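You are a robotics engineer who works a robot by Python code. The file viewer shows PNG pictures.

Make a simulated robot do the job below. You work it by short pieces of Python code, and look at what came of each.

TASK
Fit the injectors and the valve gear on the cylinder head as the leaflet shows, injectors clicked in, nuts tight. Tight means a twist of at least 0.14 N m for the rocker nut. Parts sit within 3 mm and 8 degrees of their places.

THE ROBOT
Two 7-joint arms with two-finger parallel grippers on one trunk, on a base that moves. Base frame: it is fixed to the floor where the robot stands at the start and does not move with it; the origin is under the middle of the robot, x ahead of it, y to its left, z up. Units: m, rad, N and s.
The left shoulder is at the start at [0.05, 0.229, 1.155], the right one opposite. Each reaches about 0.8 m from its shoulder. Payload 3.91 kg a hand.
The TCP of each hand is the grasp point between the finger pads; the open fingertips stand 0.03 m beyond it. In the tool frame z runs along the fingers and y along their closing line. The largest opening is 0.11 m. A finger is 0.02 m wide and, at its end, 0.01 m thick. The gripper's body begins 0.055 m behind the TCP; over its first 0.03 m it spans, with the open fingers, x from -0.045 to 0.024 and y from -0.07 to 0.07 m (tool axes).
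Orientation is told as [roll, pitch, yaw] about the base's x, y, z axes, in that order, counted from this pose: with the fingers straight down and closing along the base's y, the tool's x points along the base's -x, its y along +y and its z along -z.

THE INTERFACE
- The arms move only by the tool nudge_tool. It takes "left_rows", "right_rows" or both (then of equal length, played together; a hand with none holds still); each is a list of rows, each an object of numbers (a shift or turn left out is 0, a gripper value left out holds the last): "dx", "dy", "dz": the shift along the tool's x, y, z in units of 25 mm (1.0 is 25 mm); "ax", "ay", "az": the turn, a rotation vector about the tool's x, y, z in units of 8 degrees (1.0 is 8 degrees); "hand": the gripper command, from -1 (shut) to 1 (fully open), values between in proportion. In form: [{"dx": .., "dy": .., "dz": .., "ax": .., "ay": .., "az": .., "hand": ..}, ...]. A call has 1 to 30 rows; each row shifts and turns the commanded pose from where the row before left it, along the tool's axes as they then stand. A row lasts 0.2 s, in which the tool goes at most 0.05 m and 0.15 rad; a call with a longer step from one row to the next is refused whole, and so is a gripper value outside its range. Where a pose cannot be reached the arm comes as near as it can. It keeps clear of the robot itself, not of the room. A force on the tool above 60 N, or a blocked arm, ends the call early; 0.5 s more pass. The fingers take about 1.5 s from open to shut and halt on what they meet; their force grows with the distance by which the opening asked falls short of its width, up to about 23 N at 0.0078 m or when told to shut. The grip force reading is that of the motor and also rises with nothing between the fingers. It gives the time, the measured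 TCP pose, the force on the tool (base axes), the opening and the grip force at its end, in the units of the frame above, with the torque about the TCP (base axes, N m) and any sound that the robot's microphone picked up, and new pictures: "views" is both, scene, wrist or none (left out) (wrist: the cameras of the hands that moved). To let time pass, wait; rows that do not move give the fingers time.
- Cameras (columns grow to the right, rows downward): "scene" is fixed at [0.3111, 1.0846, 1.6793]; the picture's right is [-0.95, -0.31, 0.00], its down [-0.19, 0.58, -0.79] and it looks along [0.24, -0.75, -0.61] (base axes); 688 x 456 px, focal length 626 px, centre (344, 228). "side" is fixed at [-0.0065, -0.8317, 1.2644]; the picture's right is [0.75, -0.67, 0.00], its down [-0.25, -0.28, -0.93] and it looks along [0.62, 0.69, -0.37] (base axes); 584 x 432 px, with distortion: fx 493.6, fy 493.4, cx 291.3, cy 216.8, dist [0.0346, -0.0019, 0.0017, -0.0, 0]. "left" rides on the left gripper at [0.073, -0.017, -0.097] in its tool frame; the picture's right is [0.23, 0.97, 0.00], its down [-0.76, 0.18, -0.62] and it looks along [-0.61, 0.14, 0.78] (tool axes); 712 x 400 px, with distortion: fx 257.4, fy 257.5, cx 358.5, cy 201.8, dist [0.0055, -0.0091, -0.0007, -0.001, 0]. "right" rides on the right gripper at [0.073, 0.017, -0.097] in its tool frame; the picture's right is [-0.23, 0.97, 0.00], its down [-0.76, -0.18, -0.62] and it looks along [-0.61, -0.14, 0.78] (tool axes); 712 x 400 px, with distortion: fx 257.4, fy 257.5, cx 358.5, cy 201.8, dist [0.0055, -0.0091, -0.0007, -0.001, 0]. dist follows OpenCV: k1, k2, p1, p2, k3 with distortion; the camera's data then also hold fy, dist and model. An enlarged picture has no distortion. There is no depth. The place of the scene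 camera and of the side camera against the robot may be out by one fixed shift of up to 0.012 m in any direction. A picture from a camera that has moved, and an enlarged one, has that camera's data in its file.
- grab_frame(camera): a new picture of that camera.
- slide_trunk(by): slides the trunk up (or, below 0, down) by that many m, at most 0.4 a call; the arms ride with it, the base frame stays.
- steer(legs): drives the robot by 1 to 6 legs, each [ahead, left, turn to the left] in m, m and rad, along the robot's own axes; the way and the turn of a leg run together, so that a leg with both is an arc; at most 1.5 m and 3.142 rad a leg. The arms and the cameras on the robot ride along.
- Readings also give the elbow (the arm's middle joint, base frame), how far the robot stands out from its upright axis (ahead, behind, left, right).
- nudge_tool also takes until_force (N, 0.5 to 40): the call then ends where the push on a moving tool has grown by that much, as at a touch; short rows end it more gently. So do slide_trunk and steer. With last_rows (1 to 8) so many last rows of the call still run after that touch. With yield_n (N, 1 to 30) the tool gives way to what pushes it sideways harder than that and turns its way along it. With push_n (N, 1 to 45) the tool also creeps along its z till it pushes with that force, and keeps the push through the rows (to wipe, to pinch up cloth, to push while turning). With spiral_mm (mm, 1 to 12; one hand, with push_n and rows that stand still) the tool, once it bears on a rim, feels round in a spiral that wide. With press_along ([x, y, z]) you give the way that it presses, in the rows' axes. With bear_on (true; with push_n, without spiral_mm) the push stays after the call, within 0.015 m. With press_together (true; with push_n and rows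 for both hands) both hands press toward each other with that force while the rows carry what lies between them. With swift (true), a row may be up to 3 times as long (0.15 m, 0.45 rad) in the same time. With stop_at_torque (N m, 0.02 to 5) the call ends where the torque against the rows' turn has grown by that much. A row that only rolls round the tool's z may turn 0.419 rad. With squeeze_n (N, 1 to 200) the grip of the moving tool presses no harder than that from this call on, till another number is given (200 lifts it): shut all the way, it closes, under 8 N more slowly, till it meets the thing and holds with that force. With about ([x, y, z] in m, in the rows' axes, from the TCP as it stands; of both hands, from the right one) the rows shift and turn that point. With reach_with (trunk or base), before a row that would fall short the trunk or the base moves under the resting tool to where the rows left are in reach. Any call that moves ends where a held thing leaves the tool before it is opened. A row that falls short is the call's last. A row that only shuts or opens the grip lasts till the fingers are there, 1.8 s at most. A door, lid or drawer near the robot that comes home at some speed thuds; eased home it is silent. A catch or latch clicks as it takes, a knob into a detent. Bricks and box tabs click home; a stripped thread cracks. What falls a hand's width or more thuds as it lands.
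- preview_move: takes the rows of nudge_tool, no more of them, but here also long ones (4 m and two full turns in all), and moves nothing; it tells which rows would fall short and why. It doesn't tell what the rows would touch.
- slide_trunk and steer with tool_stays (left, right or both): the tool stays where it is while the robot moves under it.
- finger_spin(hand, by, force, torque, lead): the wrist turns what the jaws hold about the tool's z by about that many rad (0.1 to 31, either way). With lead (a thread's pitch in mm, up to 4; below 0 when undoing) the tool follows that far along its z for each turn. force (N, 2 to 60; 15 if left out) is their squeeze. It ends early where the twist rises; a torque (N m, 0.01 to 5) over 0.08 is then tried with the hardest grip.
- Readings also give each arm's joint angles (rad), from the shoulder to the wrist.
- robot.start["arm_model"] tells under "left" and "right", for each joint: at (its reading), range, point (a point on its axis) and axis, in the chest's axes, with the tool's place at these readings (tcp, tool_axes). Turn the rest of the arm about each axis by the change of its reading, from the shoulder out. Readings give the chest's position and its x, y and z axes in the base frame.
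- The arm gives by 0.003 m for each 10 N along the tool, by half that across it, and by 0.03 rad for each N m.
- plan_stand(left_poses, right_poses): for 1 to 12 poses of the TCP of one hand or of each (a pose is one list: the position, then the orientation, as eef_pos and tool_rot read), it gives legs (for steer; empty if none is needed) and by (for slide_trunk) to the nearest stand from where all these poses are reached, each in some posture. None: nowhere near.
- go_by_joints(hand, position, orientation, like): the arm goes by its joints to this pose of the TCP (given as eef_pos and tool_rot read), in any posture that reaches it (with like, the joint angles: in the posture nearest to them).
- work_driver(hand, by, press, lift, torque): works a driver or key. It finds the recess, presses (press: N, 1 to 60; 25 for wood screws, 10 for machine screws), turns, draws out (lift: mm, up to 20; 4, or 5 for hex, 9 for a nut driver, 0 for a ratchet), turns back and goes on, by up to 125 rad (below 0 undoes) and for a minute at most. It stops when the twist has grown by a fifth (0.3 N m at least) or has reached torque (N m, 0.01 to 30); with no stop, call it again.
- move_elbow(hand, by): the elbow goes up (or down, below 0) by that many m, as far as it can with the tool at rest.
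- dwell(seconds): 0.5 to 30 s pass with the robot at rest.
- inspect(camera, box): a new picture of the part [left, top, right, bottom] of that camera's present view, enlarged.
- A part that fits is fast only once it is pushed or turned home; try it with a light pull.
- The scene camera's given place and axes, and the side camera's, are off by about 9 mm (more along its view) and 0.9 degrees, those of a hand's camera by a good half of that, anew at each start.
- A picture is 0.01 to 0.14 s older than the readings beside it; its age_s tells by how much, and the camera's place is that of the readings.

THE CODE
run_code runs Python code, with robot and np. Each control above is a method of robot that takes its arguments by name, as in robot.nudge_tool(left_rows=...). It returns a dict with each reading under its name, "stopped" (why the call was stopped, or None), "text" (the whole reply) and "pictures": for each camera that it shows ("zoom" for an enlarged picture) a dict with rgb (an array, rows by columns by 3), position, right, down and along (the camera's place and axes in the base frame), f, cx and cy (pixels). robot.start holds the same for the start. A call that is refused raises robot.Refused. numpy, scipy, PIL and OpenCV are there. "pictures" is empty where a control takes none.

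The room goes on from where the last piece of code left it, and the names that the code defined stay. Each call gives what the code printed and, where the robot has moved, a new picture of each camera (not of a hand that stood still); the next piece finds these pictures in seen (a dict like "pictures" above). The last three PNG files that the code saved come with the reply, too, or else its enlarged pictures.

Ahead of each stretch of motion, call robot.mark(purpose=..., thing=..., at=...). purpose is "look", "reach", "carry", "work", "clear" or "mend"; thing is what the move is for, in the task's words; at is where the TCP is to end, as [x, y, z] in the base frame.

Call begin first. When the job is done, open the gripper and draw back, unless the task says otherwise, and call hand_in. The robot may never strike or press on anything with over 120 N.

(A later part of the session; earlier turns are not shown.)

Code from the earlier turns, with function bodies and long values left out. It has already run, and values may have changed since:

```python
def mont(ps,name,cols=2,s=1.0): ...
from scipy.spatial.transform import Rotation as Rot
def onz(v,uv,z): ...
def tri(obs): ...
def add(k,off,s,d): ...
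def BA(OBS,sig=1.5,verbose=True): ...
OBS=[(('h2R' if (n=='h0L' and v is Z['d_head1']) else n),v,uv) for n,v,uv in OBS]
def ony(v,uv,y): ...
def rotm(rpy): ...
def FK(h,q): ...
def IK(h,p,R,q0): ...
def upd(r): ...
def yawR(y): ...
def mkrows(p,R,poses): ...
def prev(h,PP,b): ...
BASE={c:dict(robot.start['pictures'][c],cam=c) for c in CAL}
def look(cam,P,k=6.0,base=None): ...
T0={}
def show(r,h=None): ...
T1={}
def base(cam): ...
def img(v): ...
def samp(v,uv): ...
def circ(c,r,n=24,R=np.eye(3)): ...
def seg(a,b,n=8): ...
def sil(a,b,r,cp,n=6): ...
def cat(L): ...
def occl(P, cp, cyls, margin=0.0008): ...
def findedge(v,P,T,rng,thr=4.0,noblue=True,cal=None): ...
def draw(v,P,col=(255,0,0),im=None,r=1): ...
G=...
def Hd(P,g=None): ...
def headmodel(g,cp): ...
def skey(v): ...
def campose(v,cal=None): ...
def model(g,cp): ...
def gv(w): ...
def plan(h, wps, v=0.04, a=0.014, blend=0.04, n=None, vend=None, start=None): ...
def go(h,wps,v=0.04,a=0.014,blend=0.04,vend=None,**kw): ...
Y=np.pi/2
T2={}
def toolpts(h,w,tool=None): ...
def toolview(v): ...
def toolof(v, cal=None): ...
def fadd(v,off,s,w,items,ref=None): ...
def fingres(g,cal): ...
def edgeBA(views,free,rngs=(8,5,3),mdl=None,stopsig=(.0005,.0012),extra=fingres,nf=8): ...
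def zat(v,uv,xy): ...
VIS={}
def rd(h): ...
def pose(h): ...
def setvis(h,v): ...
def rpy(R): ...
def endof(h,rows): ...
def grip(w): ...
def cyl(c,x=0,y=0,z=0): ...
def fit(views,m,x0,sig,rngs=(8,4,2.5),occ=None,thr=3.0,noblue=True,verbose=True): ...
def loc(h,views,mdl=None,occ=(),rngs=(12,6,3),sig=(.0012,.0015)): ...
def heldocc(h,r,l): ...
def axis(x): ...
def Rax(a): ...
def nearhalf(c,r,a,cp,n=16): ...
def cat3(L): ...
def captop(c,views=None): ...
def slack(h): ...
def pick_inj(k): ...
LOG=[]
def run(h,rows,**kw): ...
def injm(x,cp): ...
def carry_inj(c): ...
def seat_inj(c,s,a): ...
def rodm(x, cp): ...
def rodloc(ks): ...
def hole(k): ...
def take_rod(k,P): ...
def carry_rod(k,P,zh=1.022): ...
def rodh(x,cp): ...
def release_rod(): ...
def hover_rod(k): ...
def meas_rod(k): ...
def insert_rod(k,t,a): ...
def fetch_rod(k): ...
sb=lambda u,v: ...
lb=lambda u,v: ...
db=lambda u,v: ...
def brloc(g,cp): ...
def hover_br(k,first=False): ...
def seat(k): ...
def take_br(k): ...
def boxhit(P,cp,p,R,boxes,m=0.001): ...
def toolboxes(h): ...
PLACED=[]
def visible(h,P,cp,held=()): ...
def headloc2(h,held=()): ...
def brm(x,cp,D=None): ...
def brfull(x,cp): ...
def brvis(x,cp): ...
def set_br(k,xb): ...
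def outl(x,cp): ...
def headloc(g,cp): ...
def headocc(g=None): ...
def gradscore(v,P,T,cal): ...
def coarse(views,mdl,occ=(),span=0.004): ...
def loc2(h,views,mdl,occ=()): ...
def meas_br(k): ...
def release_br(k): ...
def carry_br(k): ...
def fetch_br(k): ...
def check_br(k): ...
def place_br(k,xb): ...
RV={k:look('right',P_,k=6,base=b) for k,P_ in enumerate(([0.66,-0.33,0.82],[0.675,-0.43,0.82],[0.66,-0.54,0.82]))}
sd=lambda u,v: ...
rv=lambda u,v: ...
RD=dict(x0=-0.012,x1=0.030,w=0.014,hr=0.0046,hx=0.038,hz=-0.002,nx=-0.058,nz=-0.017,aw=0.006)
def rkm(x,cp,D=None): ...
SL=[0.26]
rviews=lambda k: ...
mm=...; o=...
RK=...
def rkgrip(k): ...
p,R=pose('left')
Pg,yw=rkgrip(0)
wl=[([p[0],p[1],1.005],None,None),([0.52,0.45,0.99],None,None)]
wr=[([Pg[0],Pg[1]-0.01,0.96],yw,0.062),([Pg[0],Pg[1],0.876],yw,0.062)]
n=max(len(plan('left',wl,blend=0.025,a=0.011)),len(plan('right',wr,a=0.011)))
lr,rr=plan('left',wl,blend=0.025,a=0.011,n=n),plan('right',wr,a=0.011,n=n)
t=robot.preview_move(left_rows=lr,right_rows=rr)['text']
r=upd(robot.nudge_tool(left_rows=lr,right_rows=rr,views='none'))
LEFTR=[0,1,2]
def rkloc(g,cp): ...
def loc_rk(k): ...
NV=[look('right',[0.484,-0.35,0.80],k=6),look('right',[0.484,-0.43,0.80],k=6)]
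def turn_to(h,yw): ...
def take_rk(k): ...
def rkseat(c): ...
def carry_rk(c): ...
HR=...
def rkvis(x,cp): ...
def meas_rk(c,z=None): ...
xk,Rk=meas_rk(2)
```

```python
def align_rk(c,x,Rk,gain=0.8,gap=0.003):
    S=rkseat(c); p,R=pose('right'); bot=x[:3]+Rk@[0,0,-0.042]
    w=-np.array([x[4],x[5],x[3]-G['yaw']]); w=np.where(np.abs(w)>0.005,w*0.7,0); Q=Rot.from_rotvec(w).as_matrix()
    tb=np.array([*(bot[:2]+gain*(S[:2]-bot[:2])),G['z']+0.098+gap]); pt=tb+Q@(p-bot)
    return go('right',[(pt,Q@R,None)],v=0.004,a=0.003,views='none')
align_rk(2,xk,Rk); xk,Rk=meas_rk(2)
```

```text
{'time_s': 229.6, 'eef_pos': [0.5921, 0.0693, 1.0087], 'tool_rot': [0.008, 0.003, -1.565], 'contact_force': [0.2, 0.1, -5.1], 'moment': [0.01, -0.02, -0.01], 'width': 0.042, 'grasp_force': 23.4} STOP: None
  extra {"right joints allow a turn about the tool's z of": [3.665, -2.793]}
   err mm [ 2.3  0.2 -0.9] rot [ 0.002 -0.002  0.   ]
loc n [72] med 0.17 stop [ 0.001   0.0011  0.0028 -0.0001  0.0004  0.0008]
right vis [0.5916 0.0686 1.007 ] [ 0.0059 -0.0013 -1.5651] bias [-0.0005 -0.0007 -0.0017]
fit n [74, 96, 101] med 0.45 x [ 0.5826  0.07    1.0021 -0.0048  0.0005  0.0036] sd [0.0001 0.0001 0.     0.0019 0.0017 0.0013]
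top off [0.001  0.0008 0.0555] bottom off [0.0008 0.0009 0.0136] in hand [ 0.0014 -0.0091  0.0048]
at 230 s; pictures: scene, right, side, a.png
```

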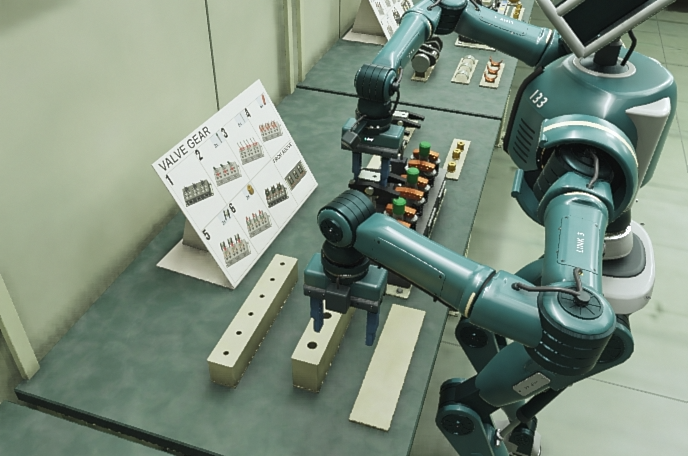

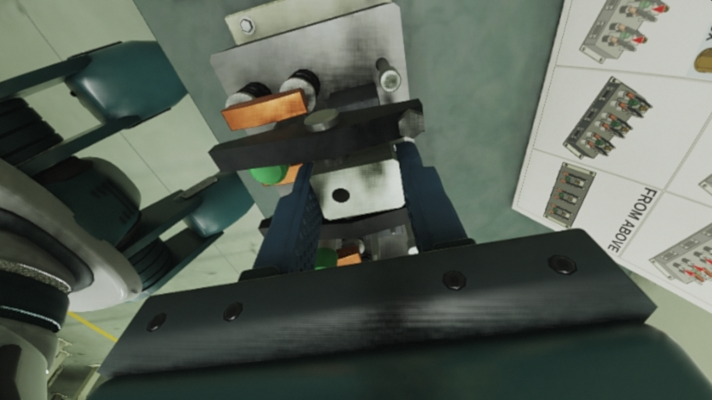

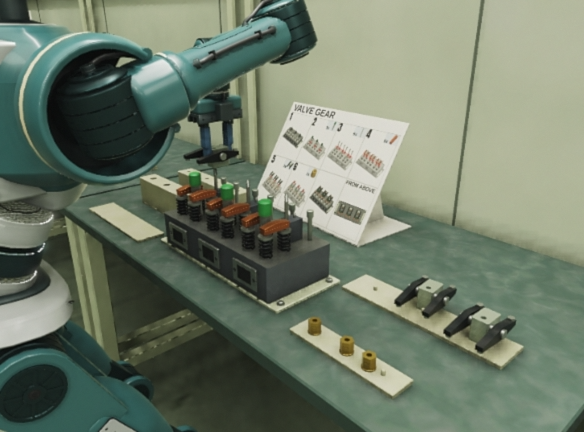

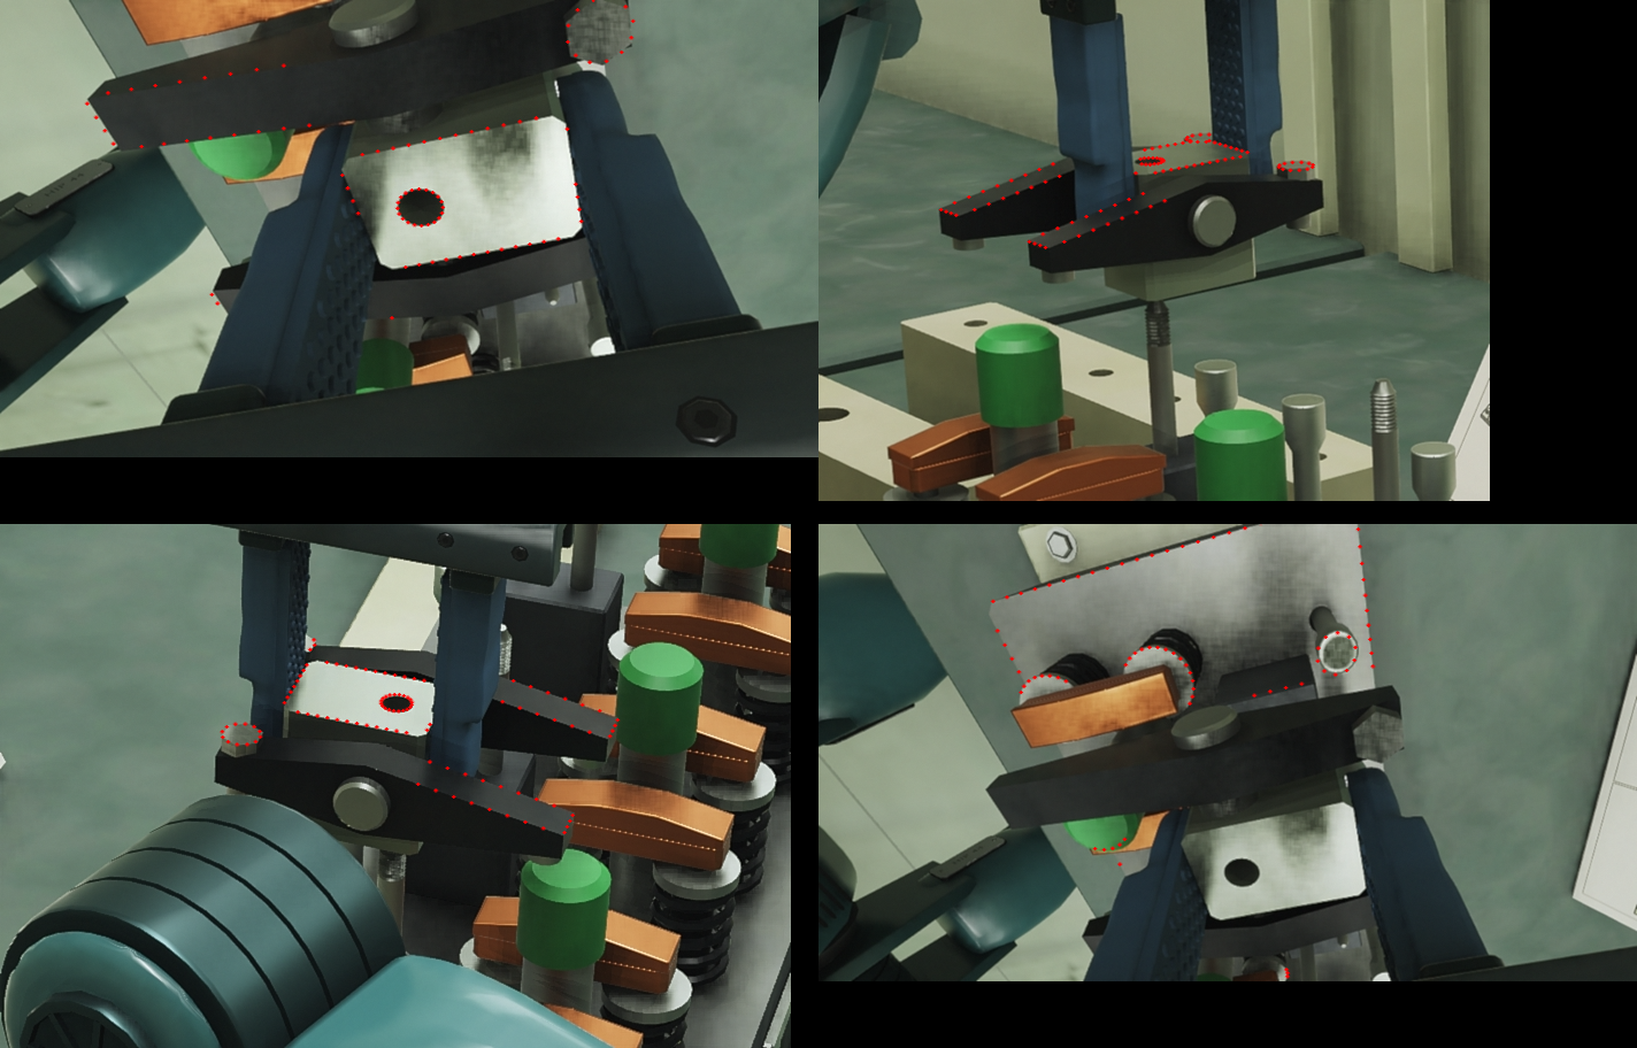

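```python
def set_rk(c,x,Rk,gain=0.7):
    S=rkseat(c); p,R=pose('right'); bot=x[:3]+Rk@[0,0,-0.042]; d=gain*(S[:2]-bot[:2]); zt=S[2]+p[2]-x[2]
    robot.mark(purpose='carry',thing='rocker set',at=[p[0]+d[0],p[1]+d[1],zt])
    z1=p[2]-max(0.002,bot[2]-G['z']-0.098-0.001)
    r=go('right',[([*(p[:2]+d),z1],None,None),([*(p[:2]+d),zt-0.007],None,None)],v=0.005,a=0.003,blend=0.001,until_force=12,views='none')
    print('depth err',pose('right')[0][2]-zt); return zt
def check_rk(c,held=True):
    S=rkseat(c); vs=[look('side',S+[-0.005,0,-0.01],base=BASE['side']),look('scene',S+[-0.005,0,-0.01],base=BASE['scene'])]
    x=fit(vs,rkvis,[*S,0,0,0],[.001,.001,.003,.02,.02,.02],rngs=(6,3,2),occ=headocc()); print('seat',x[:3]-S,x[3:])
    mont([draw(v,rkm(x,campose(v)[0])[0]) for v in vs],'c.png',2,1.25); return x
zt=set_rk(2,xk,Rk); x=check_rk(2)
```

```text
{'time_s': 233.1, 'eef_pos': [0.5911, 0.0693, 0.951], 'tool_rot': [0.003, 0.001, -1.567], 'contact_force': [-0.3, -0.1, -2.5], 'moment': [-0.02, 0.02, 0.01], 'width': 0.042, 'grasp_force': 23.2} STOP: stopped in row 14 (right hand): the force on the tool changed by as much as was asked; the commanded pose now lies on the row's line, as far along as the tool got
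  extra {"right joints allow a turn about the tool's z of": [3.491, -2.793], 'stopped in row 14 (right hand)': "the force on the tool changed by as much as was asked; the commanded pose now lies on the row's line, as far along as the tool got"}
   err mm [-0.4  0.6  4.8] rot [-0.002  0.005 -0.002]
depth err -0.0021502474184110776
fit n [80, 52] med 0.27 x [ 0.5817  0.0686  0.9457  0.002  -0.0001  0.0052] sd [0.0001 0.0001 0.     0.0026 0.0023 0.0014]
seat [ 0.0001 -0.0006 -0.0009] [ 0.002  -0.0001  0.0052]
at 233 s; pictures: scene, right, side, c.png
```

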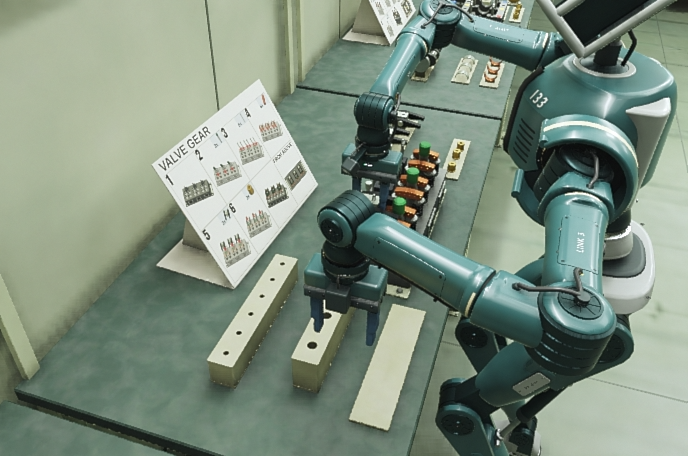

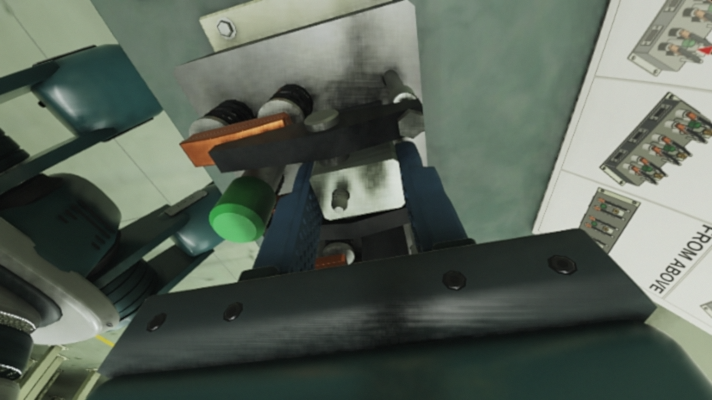

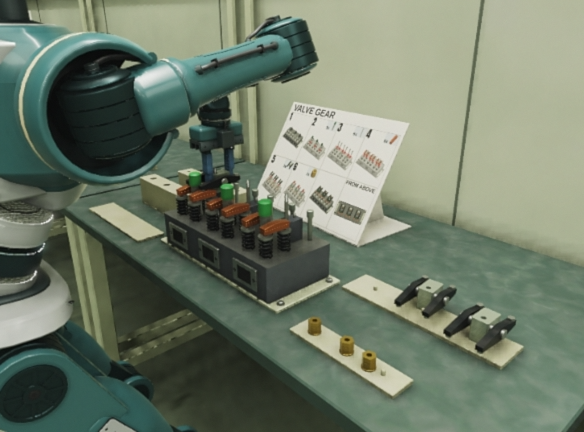

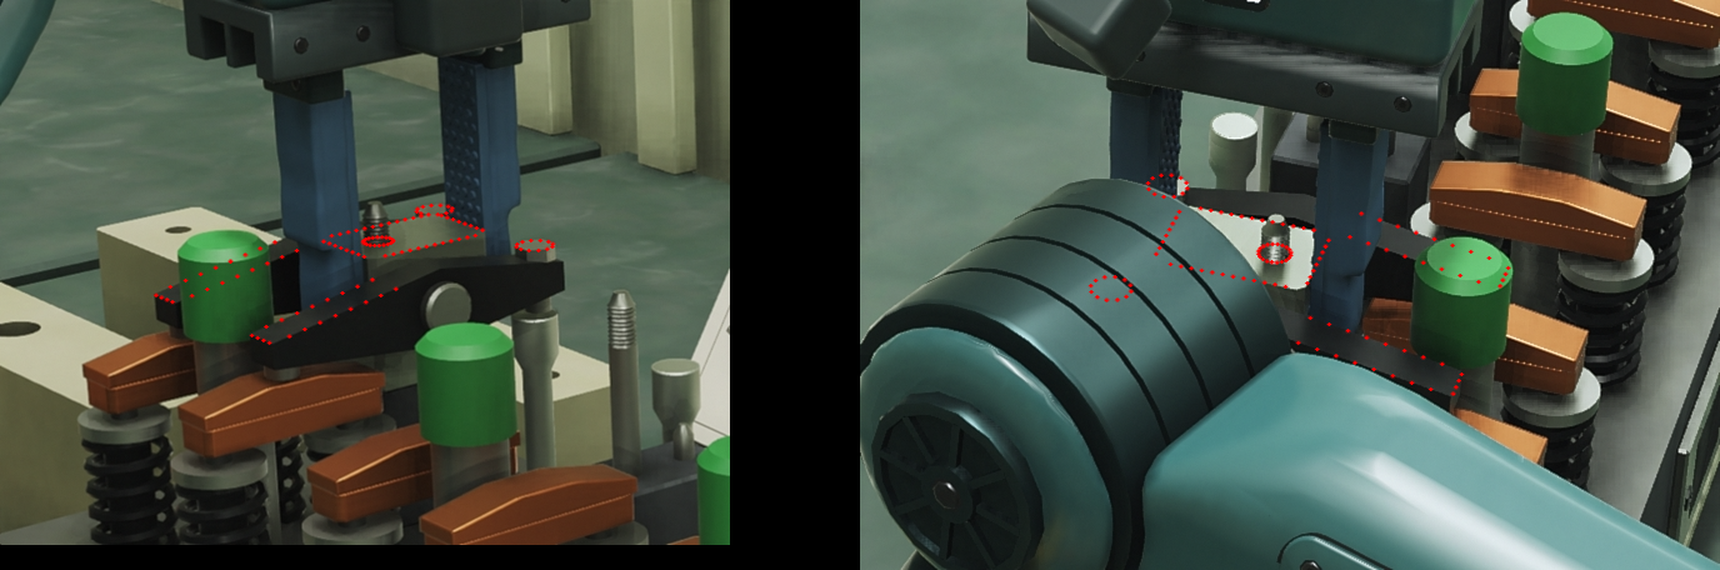

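```python
def rkseat(c): return cyl(c,0.052,0,0.0861)
def release_rk(c):
    p,R=pose('right'); robot.mark(purpose='clear',thing='rocker set',at=[p[0],p[1],1.0])
    run('right',grip(0.052),views='none')
    PLACED.append((rkseat(c),np.eye(3),[([-.012,-.014,-.042],[.03,.014,-0.0015]),([-.058,.02,-.025],[.044,.032,-.004]),([-.058,-.032,-.025],[.044,-.02,-.004])]))
def hover_rk(k):
    p,R=pose('right'); Pg,yw=rkgrip(k); Rt=turn_to('right',yw)
    robot.mark(purpose='reach',thing='rocker set',at=list(Pg))
    rows=plan('right',[([p[0],p[1],1.02],None,None),([Pg[0]-0.02,-0.30,1.01],Rt,0.060),([Pg[0],Pg[1],0.92],Rt,0.060),([Pg[0],Pg[1],0.876],Rt,0.060)],blend=[0.025,0.06,0.03],v=0.045,a=0.011)
    t=robot.preview_move(right_rows=rows)['text']; assert 'every row' in t,t
    run('right',rows,views='none'); loc_rk(k)
def carry_rk(c):
    S=rkseat(c); p,R=pose('right'); Rt=turn_to('right',-Y+G['yaw']); T=S+[0.009,0,0]
    robot.mark(purpose='carry',thing='rocker set',at=[T[0],T[1],S[2]+0.005])
    rows=plan('right',[([p[0],p[1],0.93],None,None),([p[0]-0.04,-0.33,1.032],Rt,None),([T[0],T[1],1.032],Rt,None),([T[0],T[1],1.011],Rt,None)],blend=[0.05,0.05,0.016],v=0.036,a=0.008)
    t=robot.preview_move(right_rows=rows)['text']; assert 'every row' in t,t
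    run('right',rows,views='none')
release_rk(2); hover_rk(1); take_rk(1); carry_rk(1); xk,Rk=meas_rk(1); print('cmd vs vis',(pose('right')[0]-LOG[-1][2][0])*1000)
```

```text
{'time_s': 233.6, 'eef_pos': [0.5913, 0.0694, 0.9511], 'tool_rot': [0.003, 0.001, -1.567], 'contact_force': [-0.7, 0.7, 0.1], 'moment': [-0.01, 0.02, 0.01], 'width': 0.0517, 'grasp_force': 0.0} STOP: None
  extra {'left_mean force': [0.0, 0.14, 0.15], 'right_mean force': [0.08, 0.0, -0.94], "right joints allow a turn about the tool's z of": [3.491, -2.793]}
   err mm [0.2 0.1 0.1] rot [0. 0. 0.]
{'time_s': 237.6, 'eef_pos': [0.687, -0.4297, 0.8752], 'tool_rot': [0.004, 0.001, -1.467], 'contact_force': [0.3, 1.0, 0.3], 'moment': [-0.03, -0.01, 0.01], 'width': 0.0599, 'grasp_force': 0.0} STOP: None
  extra {"right joints allow a turn about the tool's z of": [4.363, -1.571]}
   err mm [-1.2 -0.5 -2.5] rot [ 0.    -0.001 -0.004]
loc n [123] med 0.22 stop [0.0007 0.0002 0.0018 0.0006 0.0003 0.0011]
right vis [ 0.6857 -0.43    0.8752] [ 0.0042 -0.0009 -1.4683] bias [-0.0013 -0.0003 -0.    ]
{'time_s': 240.1, 'eef_pos': [0.688, -0.4295, 0.8345], 'tool_rot': [0.005, 0.0, -1.461], 'contact_force': [0.2, -0.5, -0.1], 'moment': [-0.01, 0.02, 0.01], 'width': 0.0417, 'grasp_force': 22.9} STOP: None
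  extra {'left_mean force': [-0.05, -0.2, 0.03], 'right_mean force': [0.23, 0.02, 0.32], "right joints allow a turn about the tool's z of": [4.363, -1.571]}
   err mm [-1.   0.1  0.7] rot [-0.001 -0.001  0.   ]
{'time_s': 244.6, 'eef_pos': [0.5909, -0.0501, 1.0119], 'tool_rot': [0.007, -0.002, -1.571], 'contact_force': [-0.9, 1.0, -5.6], 'moment': [0.0, -0.04, -0.01], 'width': 0.0417, 'grasp_force': 22.7} STOP: None
  extra {"right joints allow a turn about the tool's z of": [3.665, -2.793]}
   err mm [-1.   0.3  0.9] rot [-0.003 -0.003 -0.001]
loc n [62] med 0.12 stop [-0.0003  0.0007  0.0033 -0.0001 -0.0003  0.0007]
right vis [ 0.5905 -0.0512  1.0118] [ 0.0052 -0.0032 -1.5672] bias [-0.0004 -0.0011 -0.0001]
fit n [80, 95, 99] med 0.46 x [ 0.5814 -0.052   1.0052 -0.0015 -0.0021  0.0067] sd [0.0001 0.     0.     0.0014 0.0019 0.0013]
top off [-0.0002 -0.0014  0.0596] bottom off [-0.0005 -0.0014  0.0176] in hand [-0.0007 -0.0092  0.0066]
cmd vs vis [-0.0392 -0.5732  0.8333]
at 245 s; pictures: scene, right, side, b.png, a.png
```

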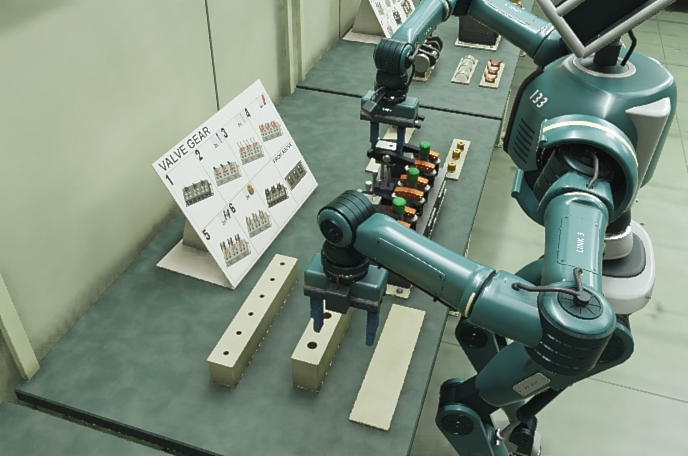

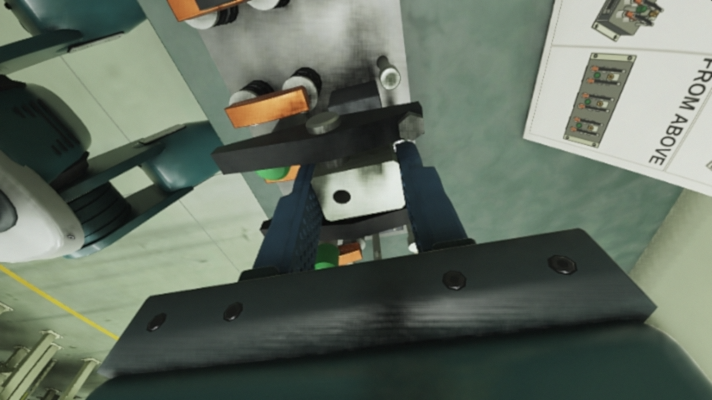

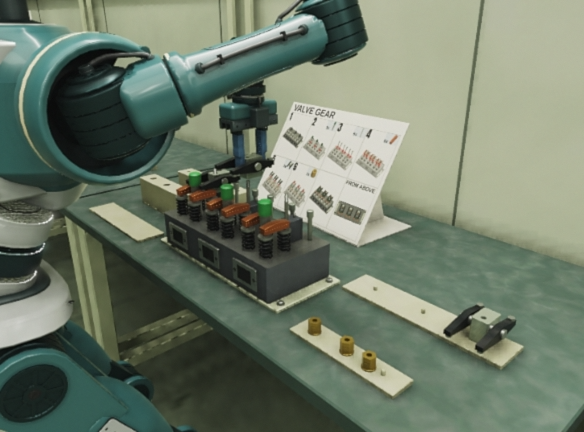

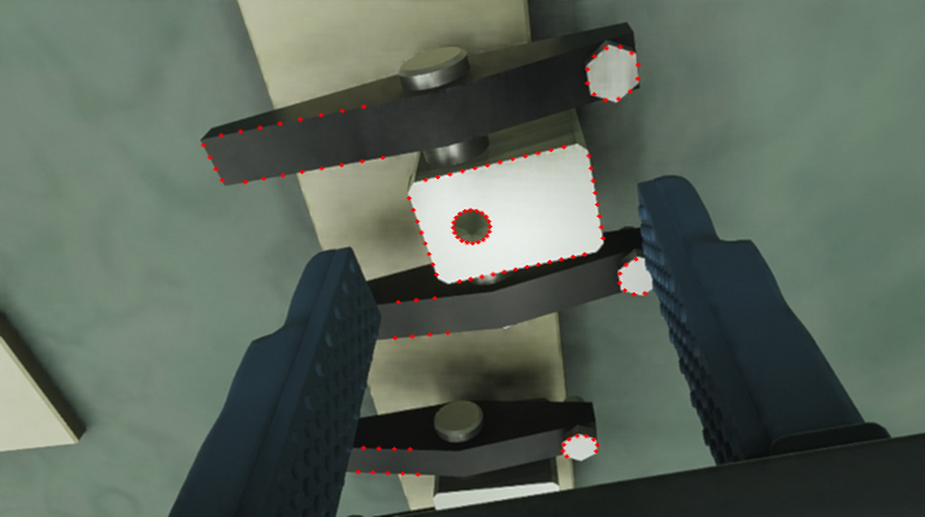

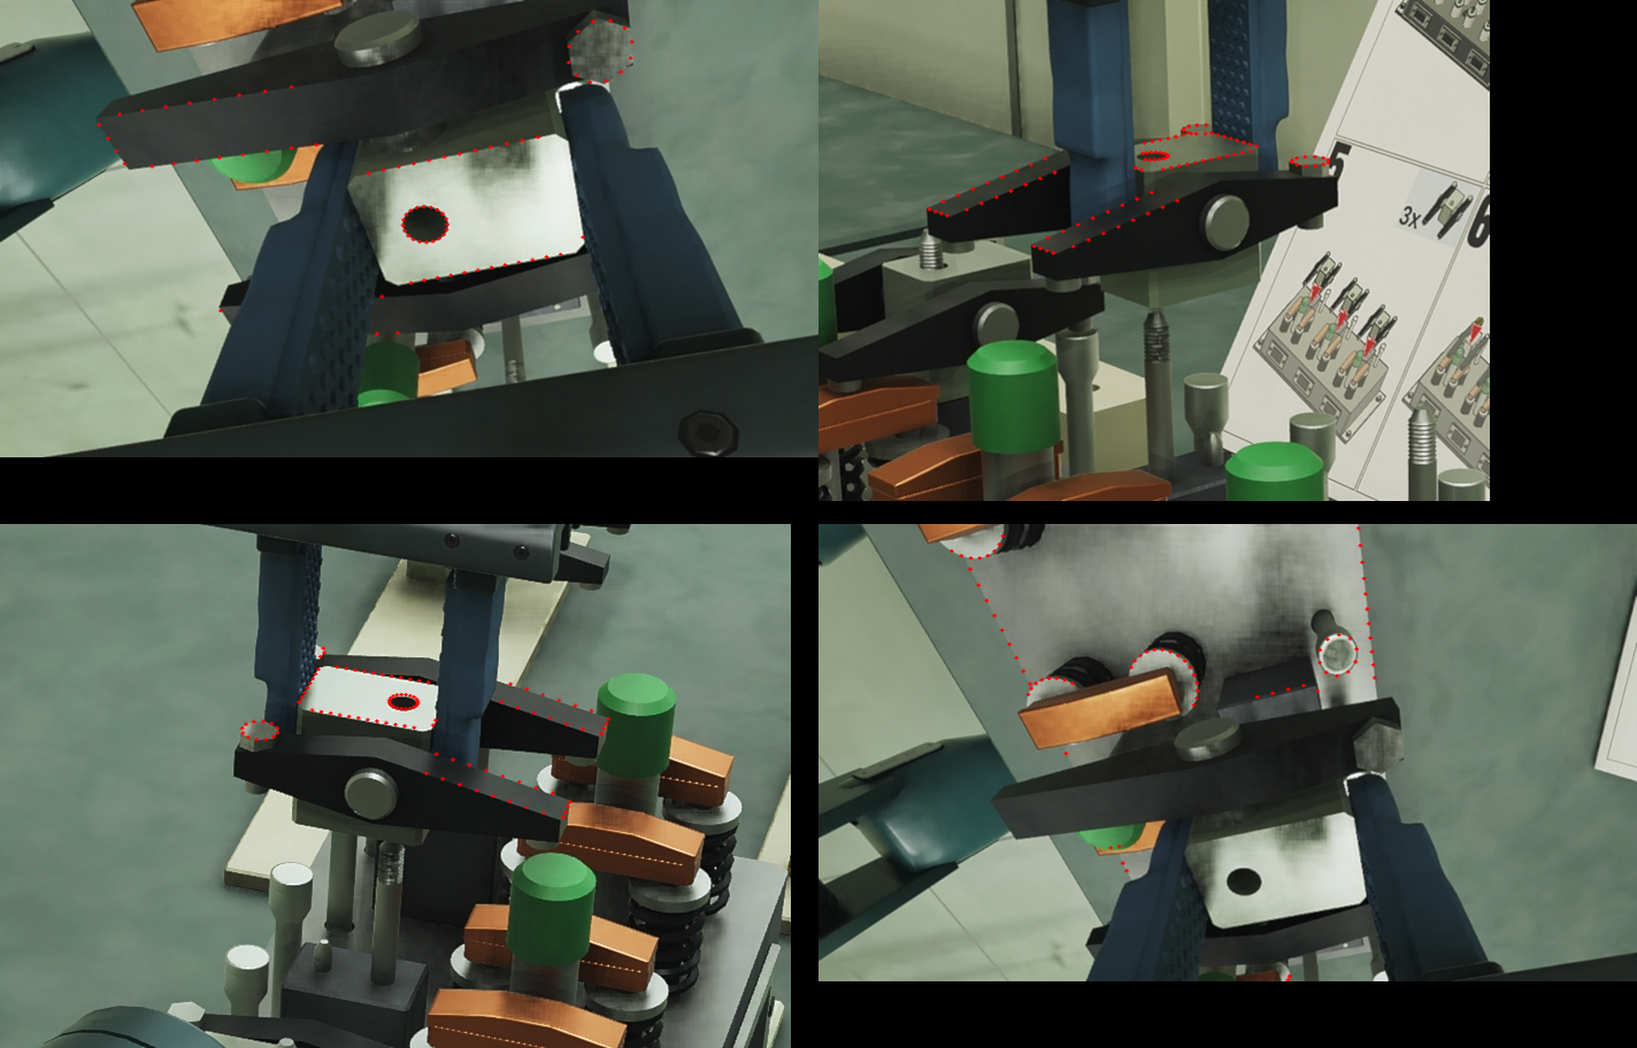

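```python
zt=set_rk(1,xk,Rk,gain=0.75); x=check_rk(1)
```

```text
{'time_s': 248.3, 'eef_pos': [0.5904, -0.05, 0.9524], 'tool_rot': [0.002, 0.0, -1.566], 'contact_force': [-0.5, -0.2, -2.4], 'moment': [0.0, 0.04, 0.03], 'width': 0.0417, 'grasp_force': 22.4} STOP: stopped in row 15 (right hand): the force on the tool changed by as much as was asked; the commanded pose now lies on the row's line, as far along as the tool got
  extra {"right joints allow a turn about the tool's z of": [3.491, -2.793], 'stopped in row 15 (right hand)': "the force on the tool changed by as much as was asked; the commanded pose now lies on the row's line, as far along as the tool got"}
   err mm [-0.8 -1.   7.1] rot [0.002 0.005 0.005]
depth err 5.324850505739054e-05
fit n [77, 71] med 0.3 x [ 0.5821 -0.0508  0.9457  0.0004 -0.0002  0.0096] sd [0.0001 0.0001 0.     0.0023 0.0022 0.0013]
seat [ 0.0005 -0.0002 -0.    ] [ 0.0004 -0.0002  0.0096]
at 248 s; pictures: scene, right, side, c.png
```

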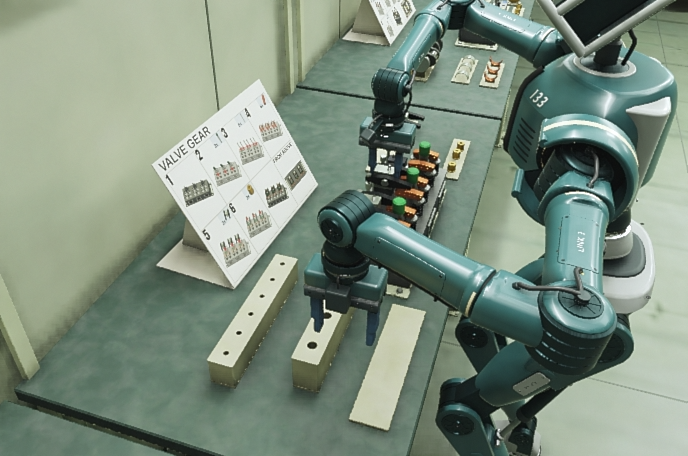

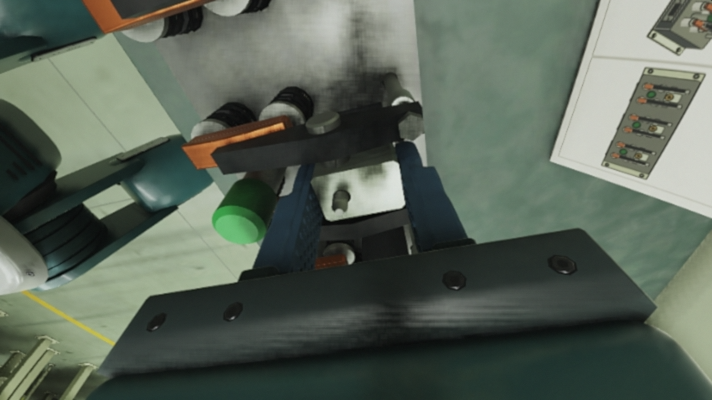

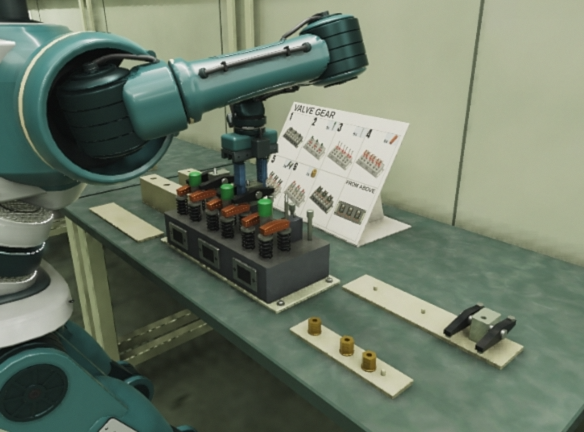

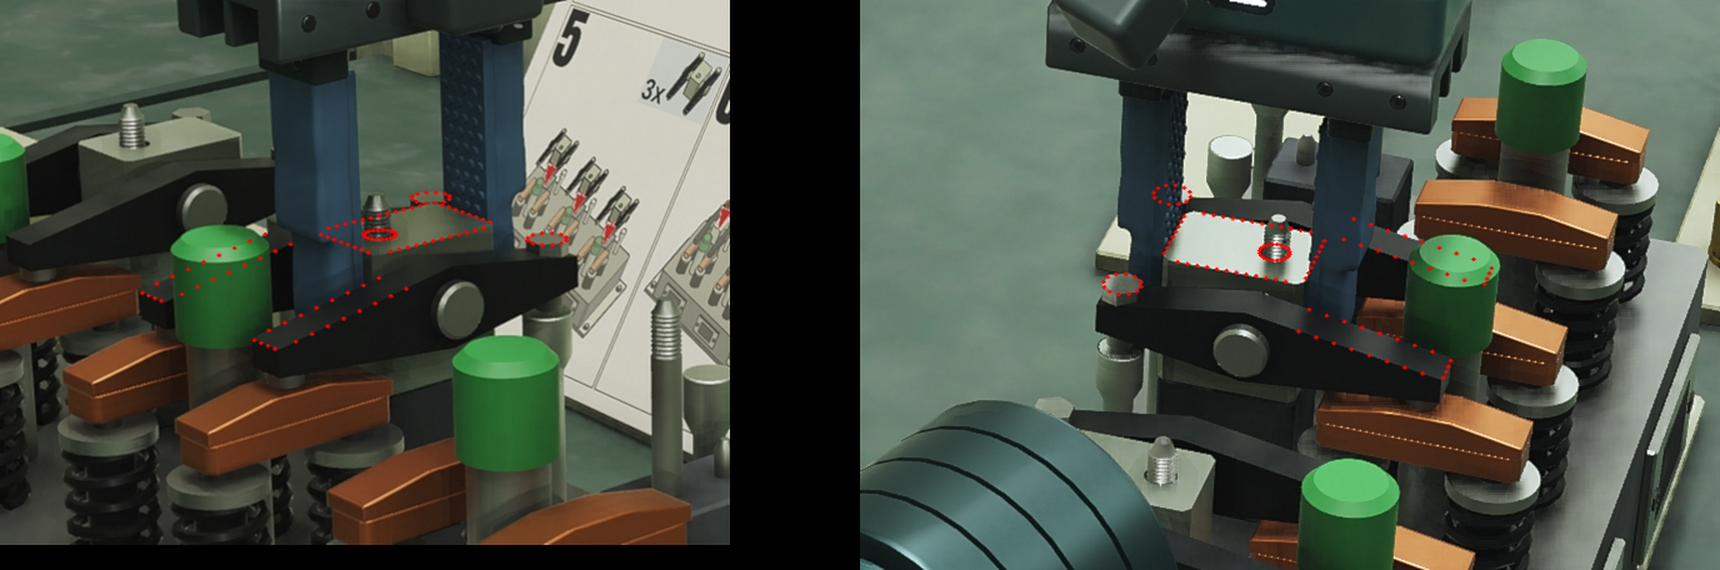

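```python
release_rk(1); hover_rk(2); take_rk(2); carry_rk(0); xk,Rk=meas_rk(0); print('cmd vs vis',(pose('right')[0]-LOG[-1][2][0])*1000)
```

```text
{'time_s': 248.8, 'eef_pos': [0.5942, -0.0503, 0.9527], 'tool_rot': [0.002, 0.0, -1.566], 'contact_force': [0.4, -0.6, 0.7], 'moment': [-0.01, -0.03, 0.05], 'width': 0.0519, 'grasp_force': 0.0} STOP: None
  extra {'left_mean force': [-0.02, 0.23, 0.34], 'right_mean force': [-0.37, -0.15, -0.77], "right joints allow a turn about the tool's z of": [3.491, -2.793]}
   err mm [ 3.8 -0.3  0.3] rot [0. 0. 0.]
{'time_s': 252.9, 'eef_pos': [0.6658, -0.5381, 0.8741], 'tool_rot': [0.001, 0.001, -1.574], 'contact_force': [-0.1, -0.4, 0.1], 'moment': [-0.01, 0.0, 0.01], 'width': 0.06, 'grasp_force': 0.0} STOP: None
  extra {"right joints allow a turn about the tool's z of": [4.538, -1.396]}
   err mm [-5.7  1.  -2. ] rot [ 0.001  0.001 -0.002]
loc n [104] med 0.2 stop [ 0.0002  0.0006  0.0012  0.0003 -0.      0.001 ]
right vis [ 0.6661 -0.538   0.8744] [ 0.0009 -0.0009 -1.5728] bias [0.0003 0.0001 0.0003]
{'time_s': 255.1, 'eef_pos': [0.6725, -0.5408, 0.8349], 'tool_rot': [0.0, 0.002, -1.567], 'contact_force': [0.9, -1.3, 0.2], 'moment': [0.02, 0.09, 0.06], 'width': 0.0418, 'grasp_force': 22.9} STOP: None
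  extra {'left_mean force': [-0.06, -0.07, 0.29], 'right_mean force': [0.14, -0.03, 0.01], "right joints allow a turn about the tool's z of": [4.712, -1.396]}
   err mm [ 1.6 -0.5  1.4] rot [0.001 0.001 0.003]
{'time_s': 259.2, 'eef_pos': [0.591, -0.1712, 1.011], 'tool_rot': [0.006, 0.0, -1.568], 'contact_force': [-0.1, -0.6, -5.6], 'moment': [0.03, -0.03, 0.04], 'width': 0.0418, 'grasp_force': 22.7} STOP: None
  extra {"right joints allow a turn about the tool's z of": [3.665, -2.618]}
   err mm [ 0.8 -0.7  0.3] rot [-0.001 -0.005  0.004]
loc n [66] med 0.16 stop [ 0.0007  0.0017  0.0012 -0.0001  0.0002  0.0004]
right vis [ 0.5904 -0.1716  1.0109] [ 0.0049 -0.0017 -1.5655] bias [-0.0006 -0.0004 -0.0001]
fit n [62, 82, 99] med 0.38 x [ 0.5816 -0.1693  1.0063 -0.0079  0.0012  0.0023] sd [0.0001 0.     0.     0.0018 0.0017 0.0012]
top off [0.0001 0.0011 0.0606] bottom off [0.     0.0012 0.0186] in hand [ 0.0023 -0.0088  0.0045]
cmd vs vis [-0.1087 -1.1579 -0.1386]
at 259 s; pictures: scene, right, side, b.png, a.png
```

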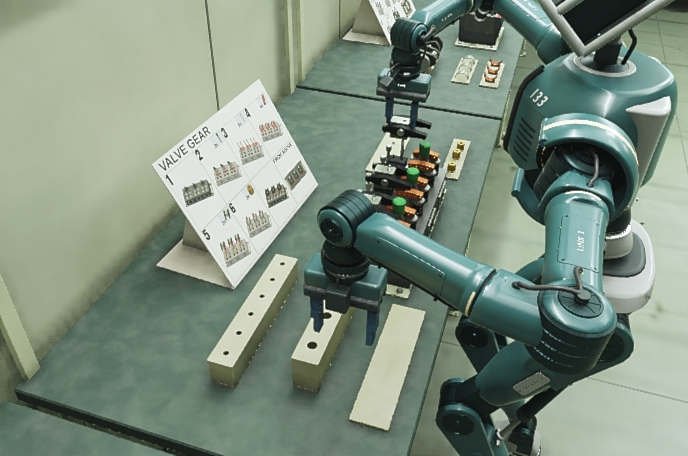

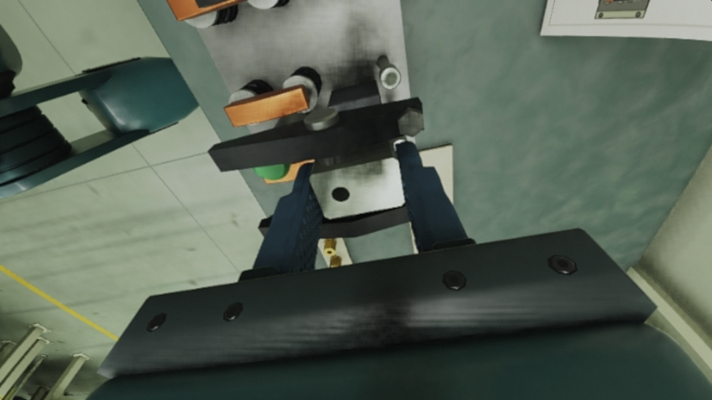

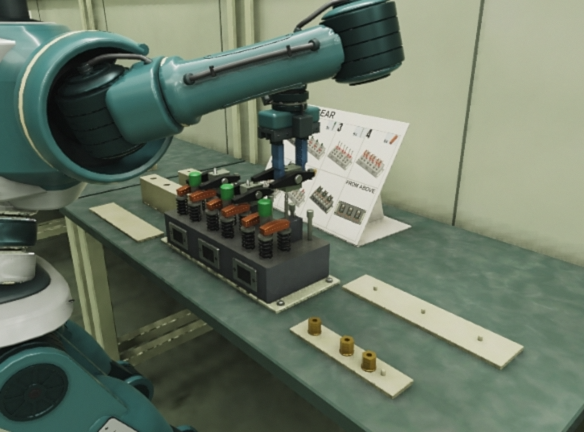

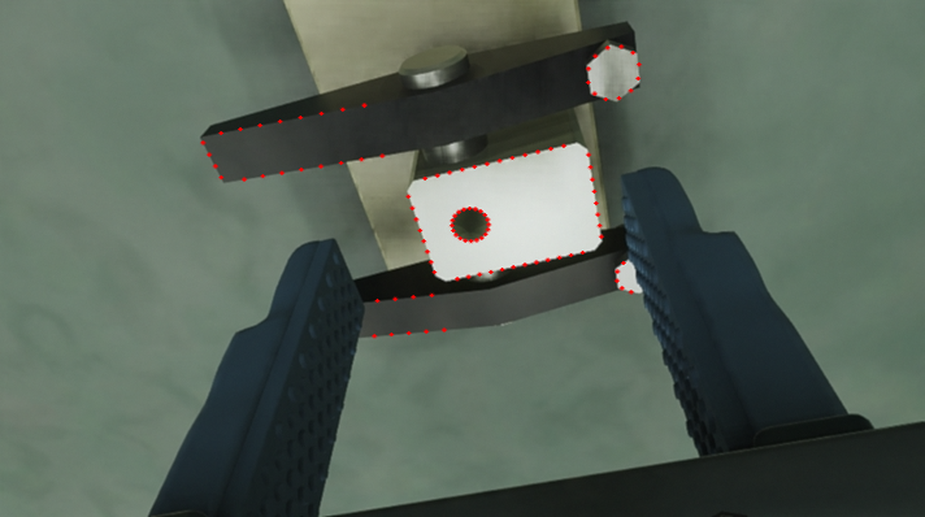

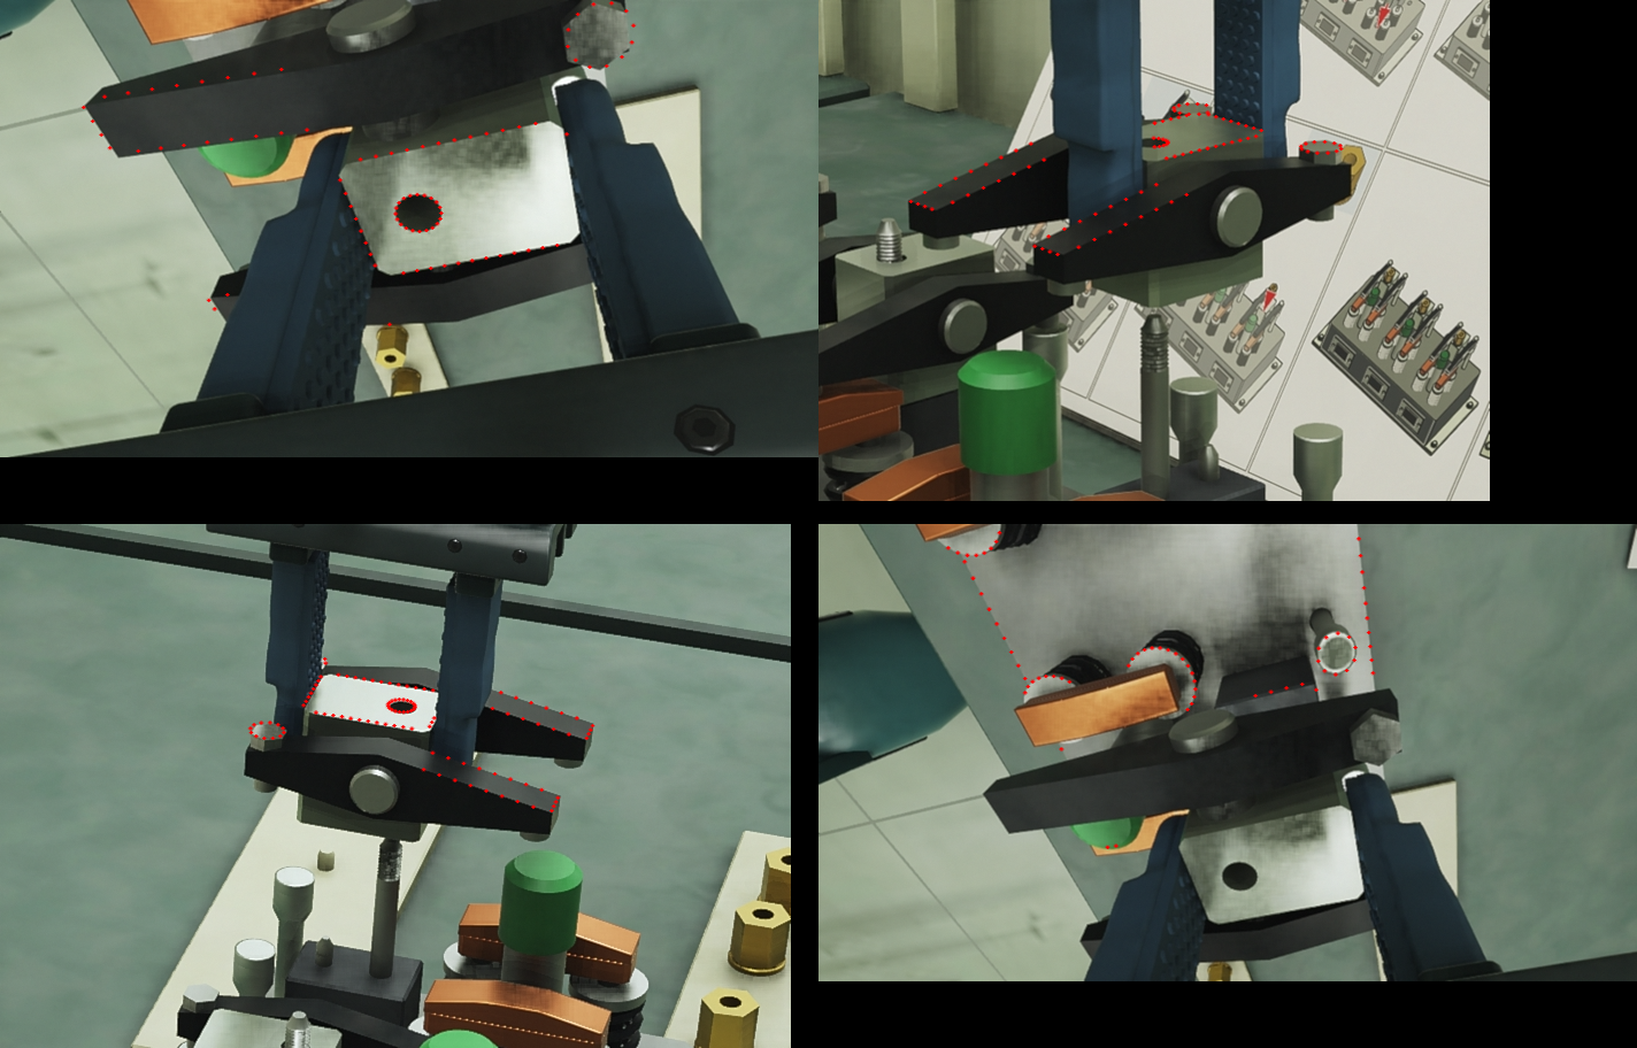

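```python
zt=set_rk(0,xk,Rk,gain=0.8); x=check_rk(0)
NS=[look('side',[0.484,-0.35,0.80],k=12,base=BASE['side']),look('side',[0.484,-0.44,0.80],k=8,base=BASE['side'])]
th=look('side',rkseat(1)+[0,0,0.006],k=24,base=BASE['side'])
mont(NV+NS+[th],'a.png',2,1.1); print(th['f'],np.linalg.norm(rkseat(1)-campose(th)[0]))
```

```text
{'time_s': 262.8, 'eef_pos': [0.5906, -0.1711, 0.9528], 'tool_rot': [0.006, 0.002, -1.568], 'contact_force': [-0.9, -0.1, -2.4], 'moment': [-0.01, 0.06, -0.02], 'width': 0.0418, 'grasp_force': 22.7} STOP: stopped in row 15 (right hand): the force on the tool changed by as much as was asked; the commanded pose now lies on the row's line, as far along as the tool got
  extra {"right joints allow a turn about the tool's z of": [3.316, -2.618], 'stopped in row 15 (right hand)': "the force on the tool changed by as much as was asked; the commanded pose now lies on the row's line, as far along as the tool got"}
   err mm [-0.4  1.   9.4] rot [ 0.002  0.    -0.   ]
depth err 0.0024037625023572984
fit n [72, 78] med 0.25 x [ 0.5819 -0.1702  0.9457  0.0012 -0.0005  0.0058] sd [0.0001 0.0001 0.     0.0023 0.002  0.0012]
seat [0.0004 0.0003 0.    ] [ 0.0012 -0.0005  0.0058]
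7886.2 1.0235252522000804
at 263 s; pictures: scene, right, side, c.png, a.png
```

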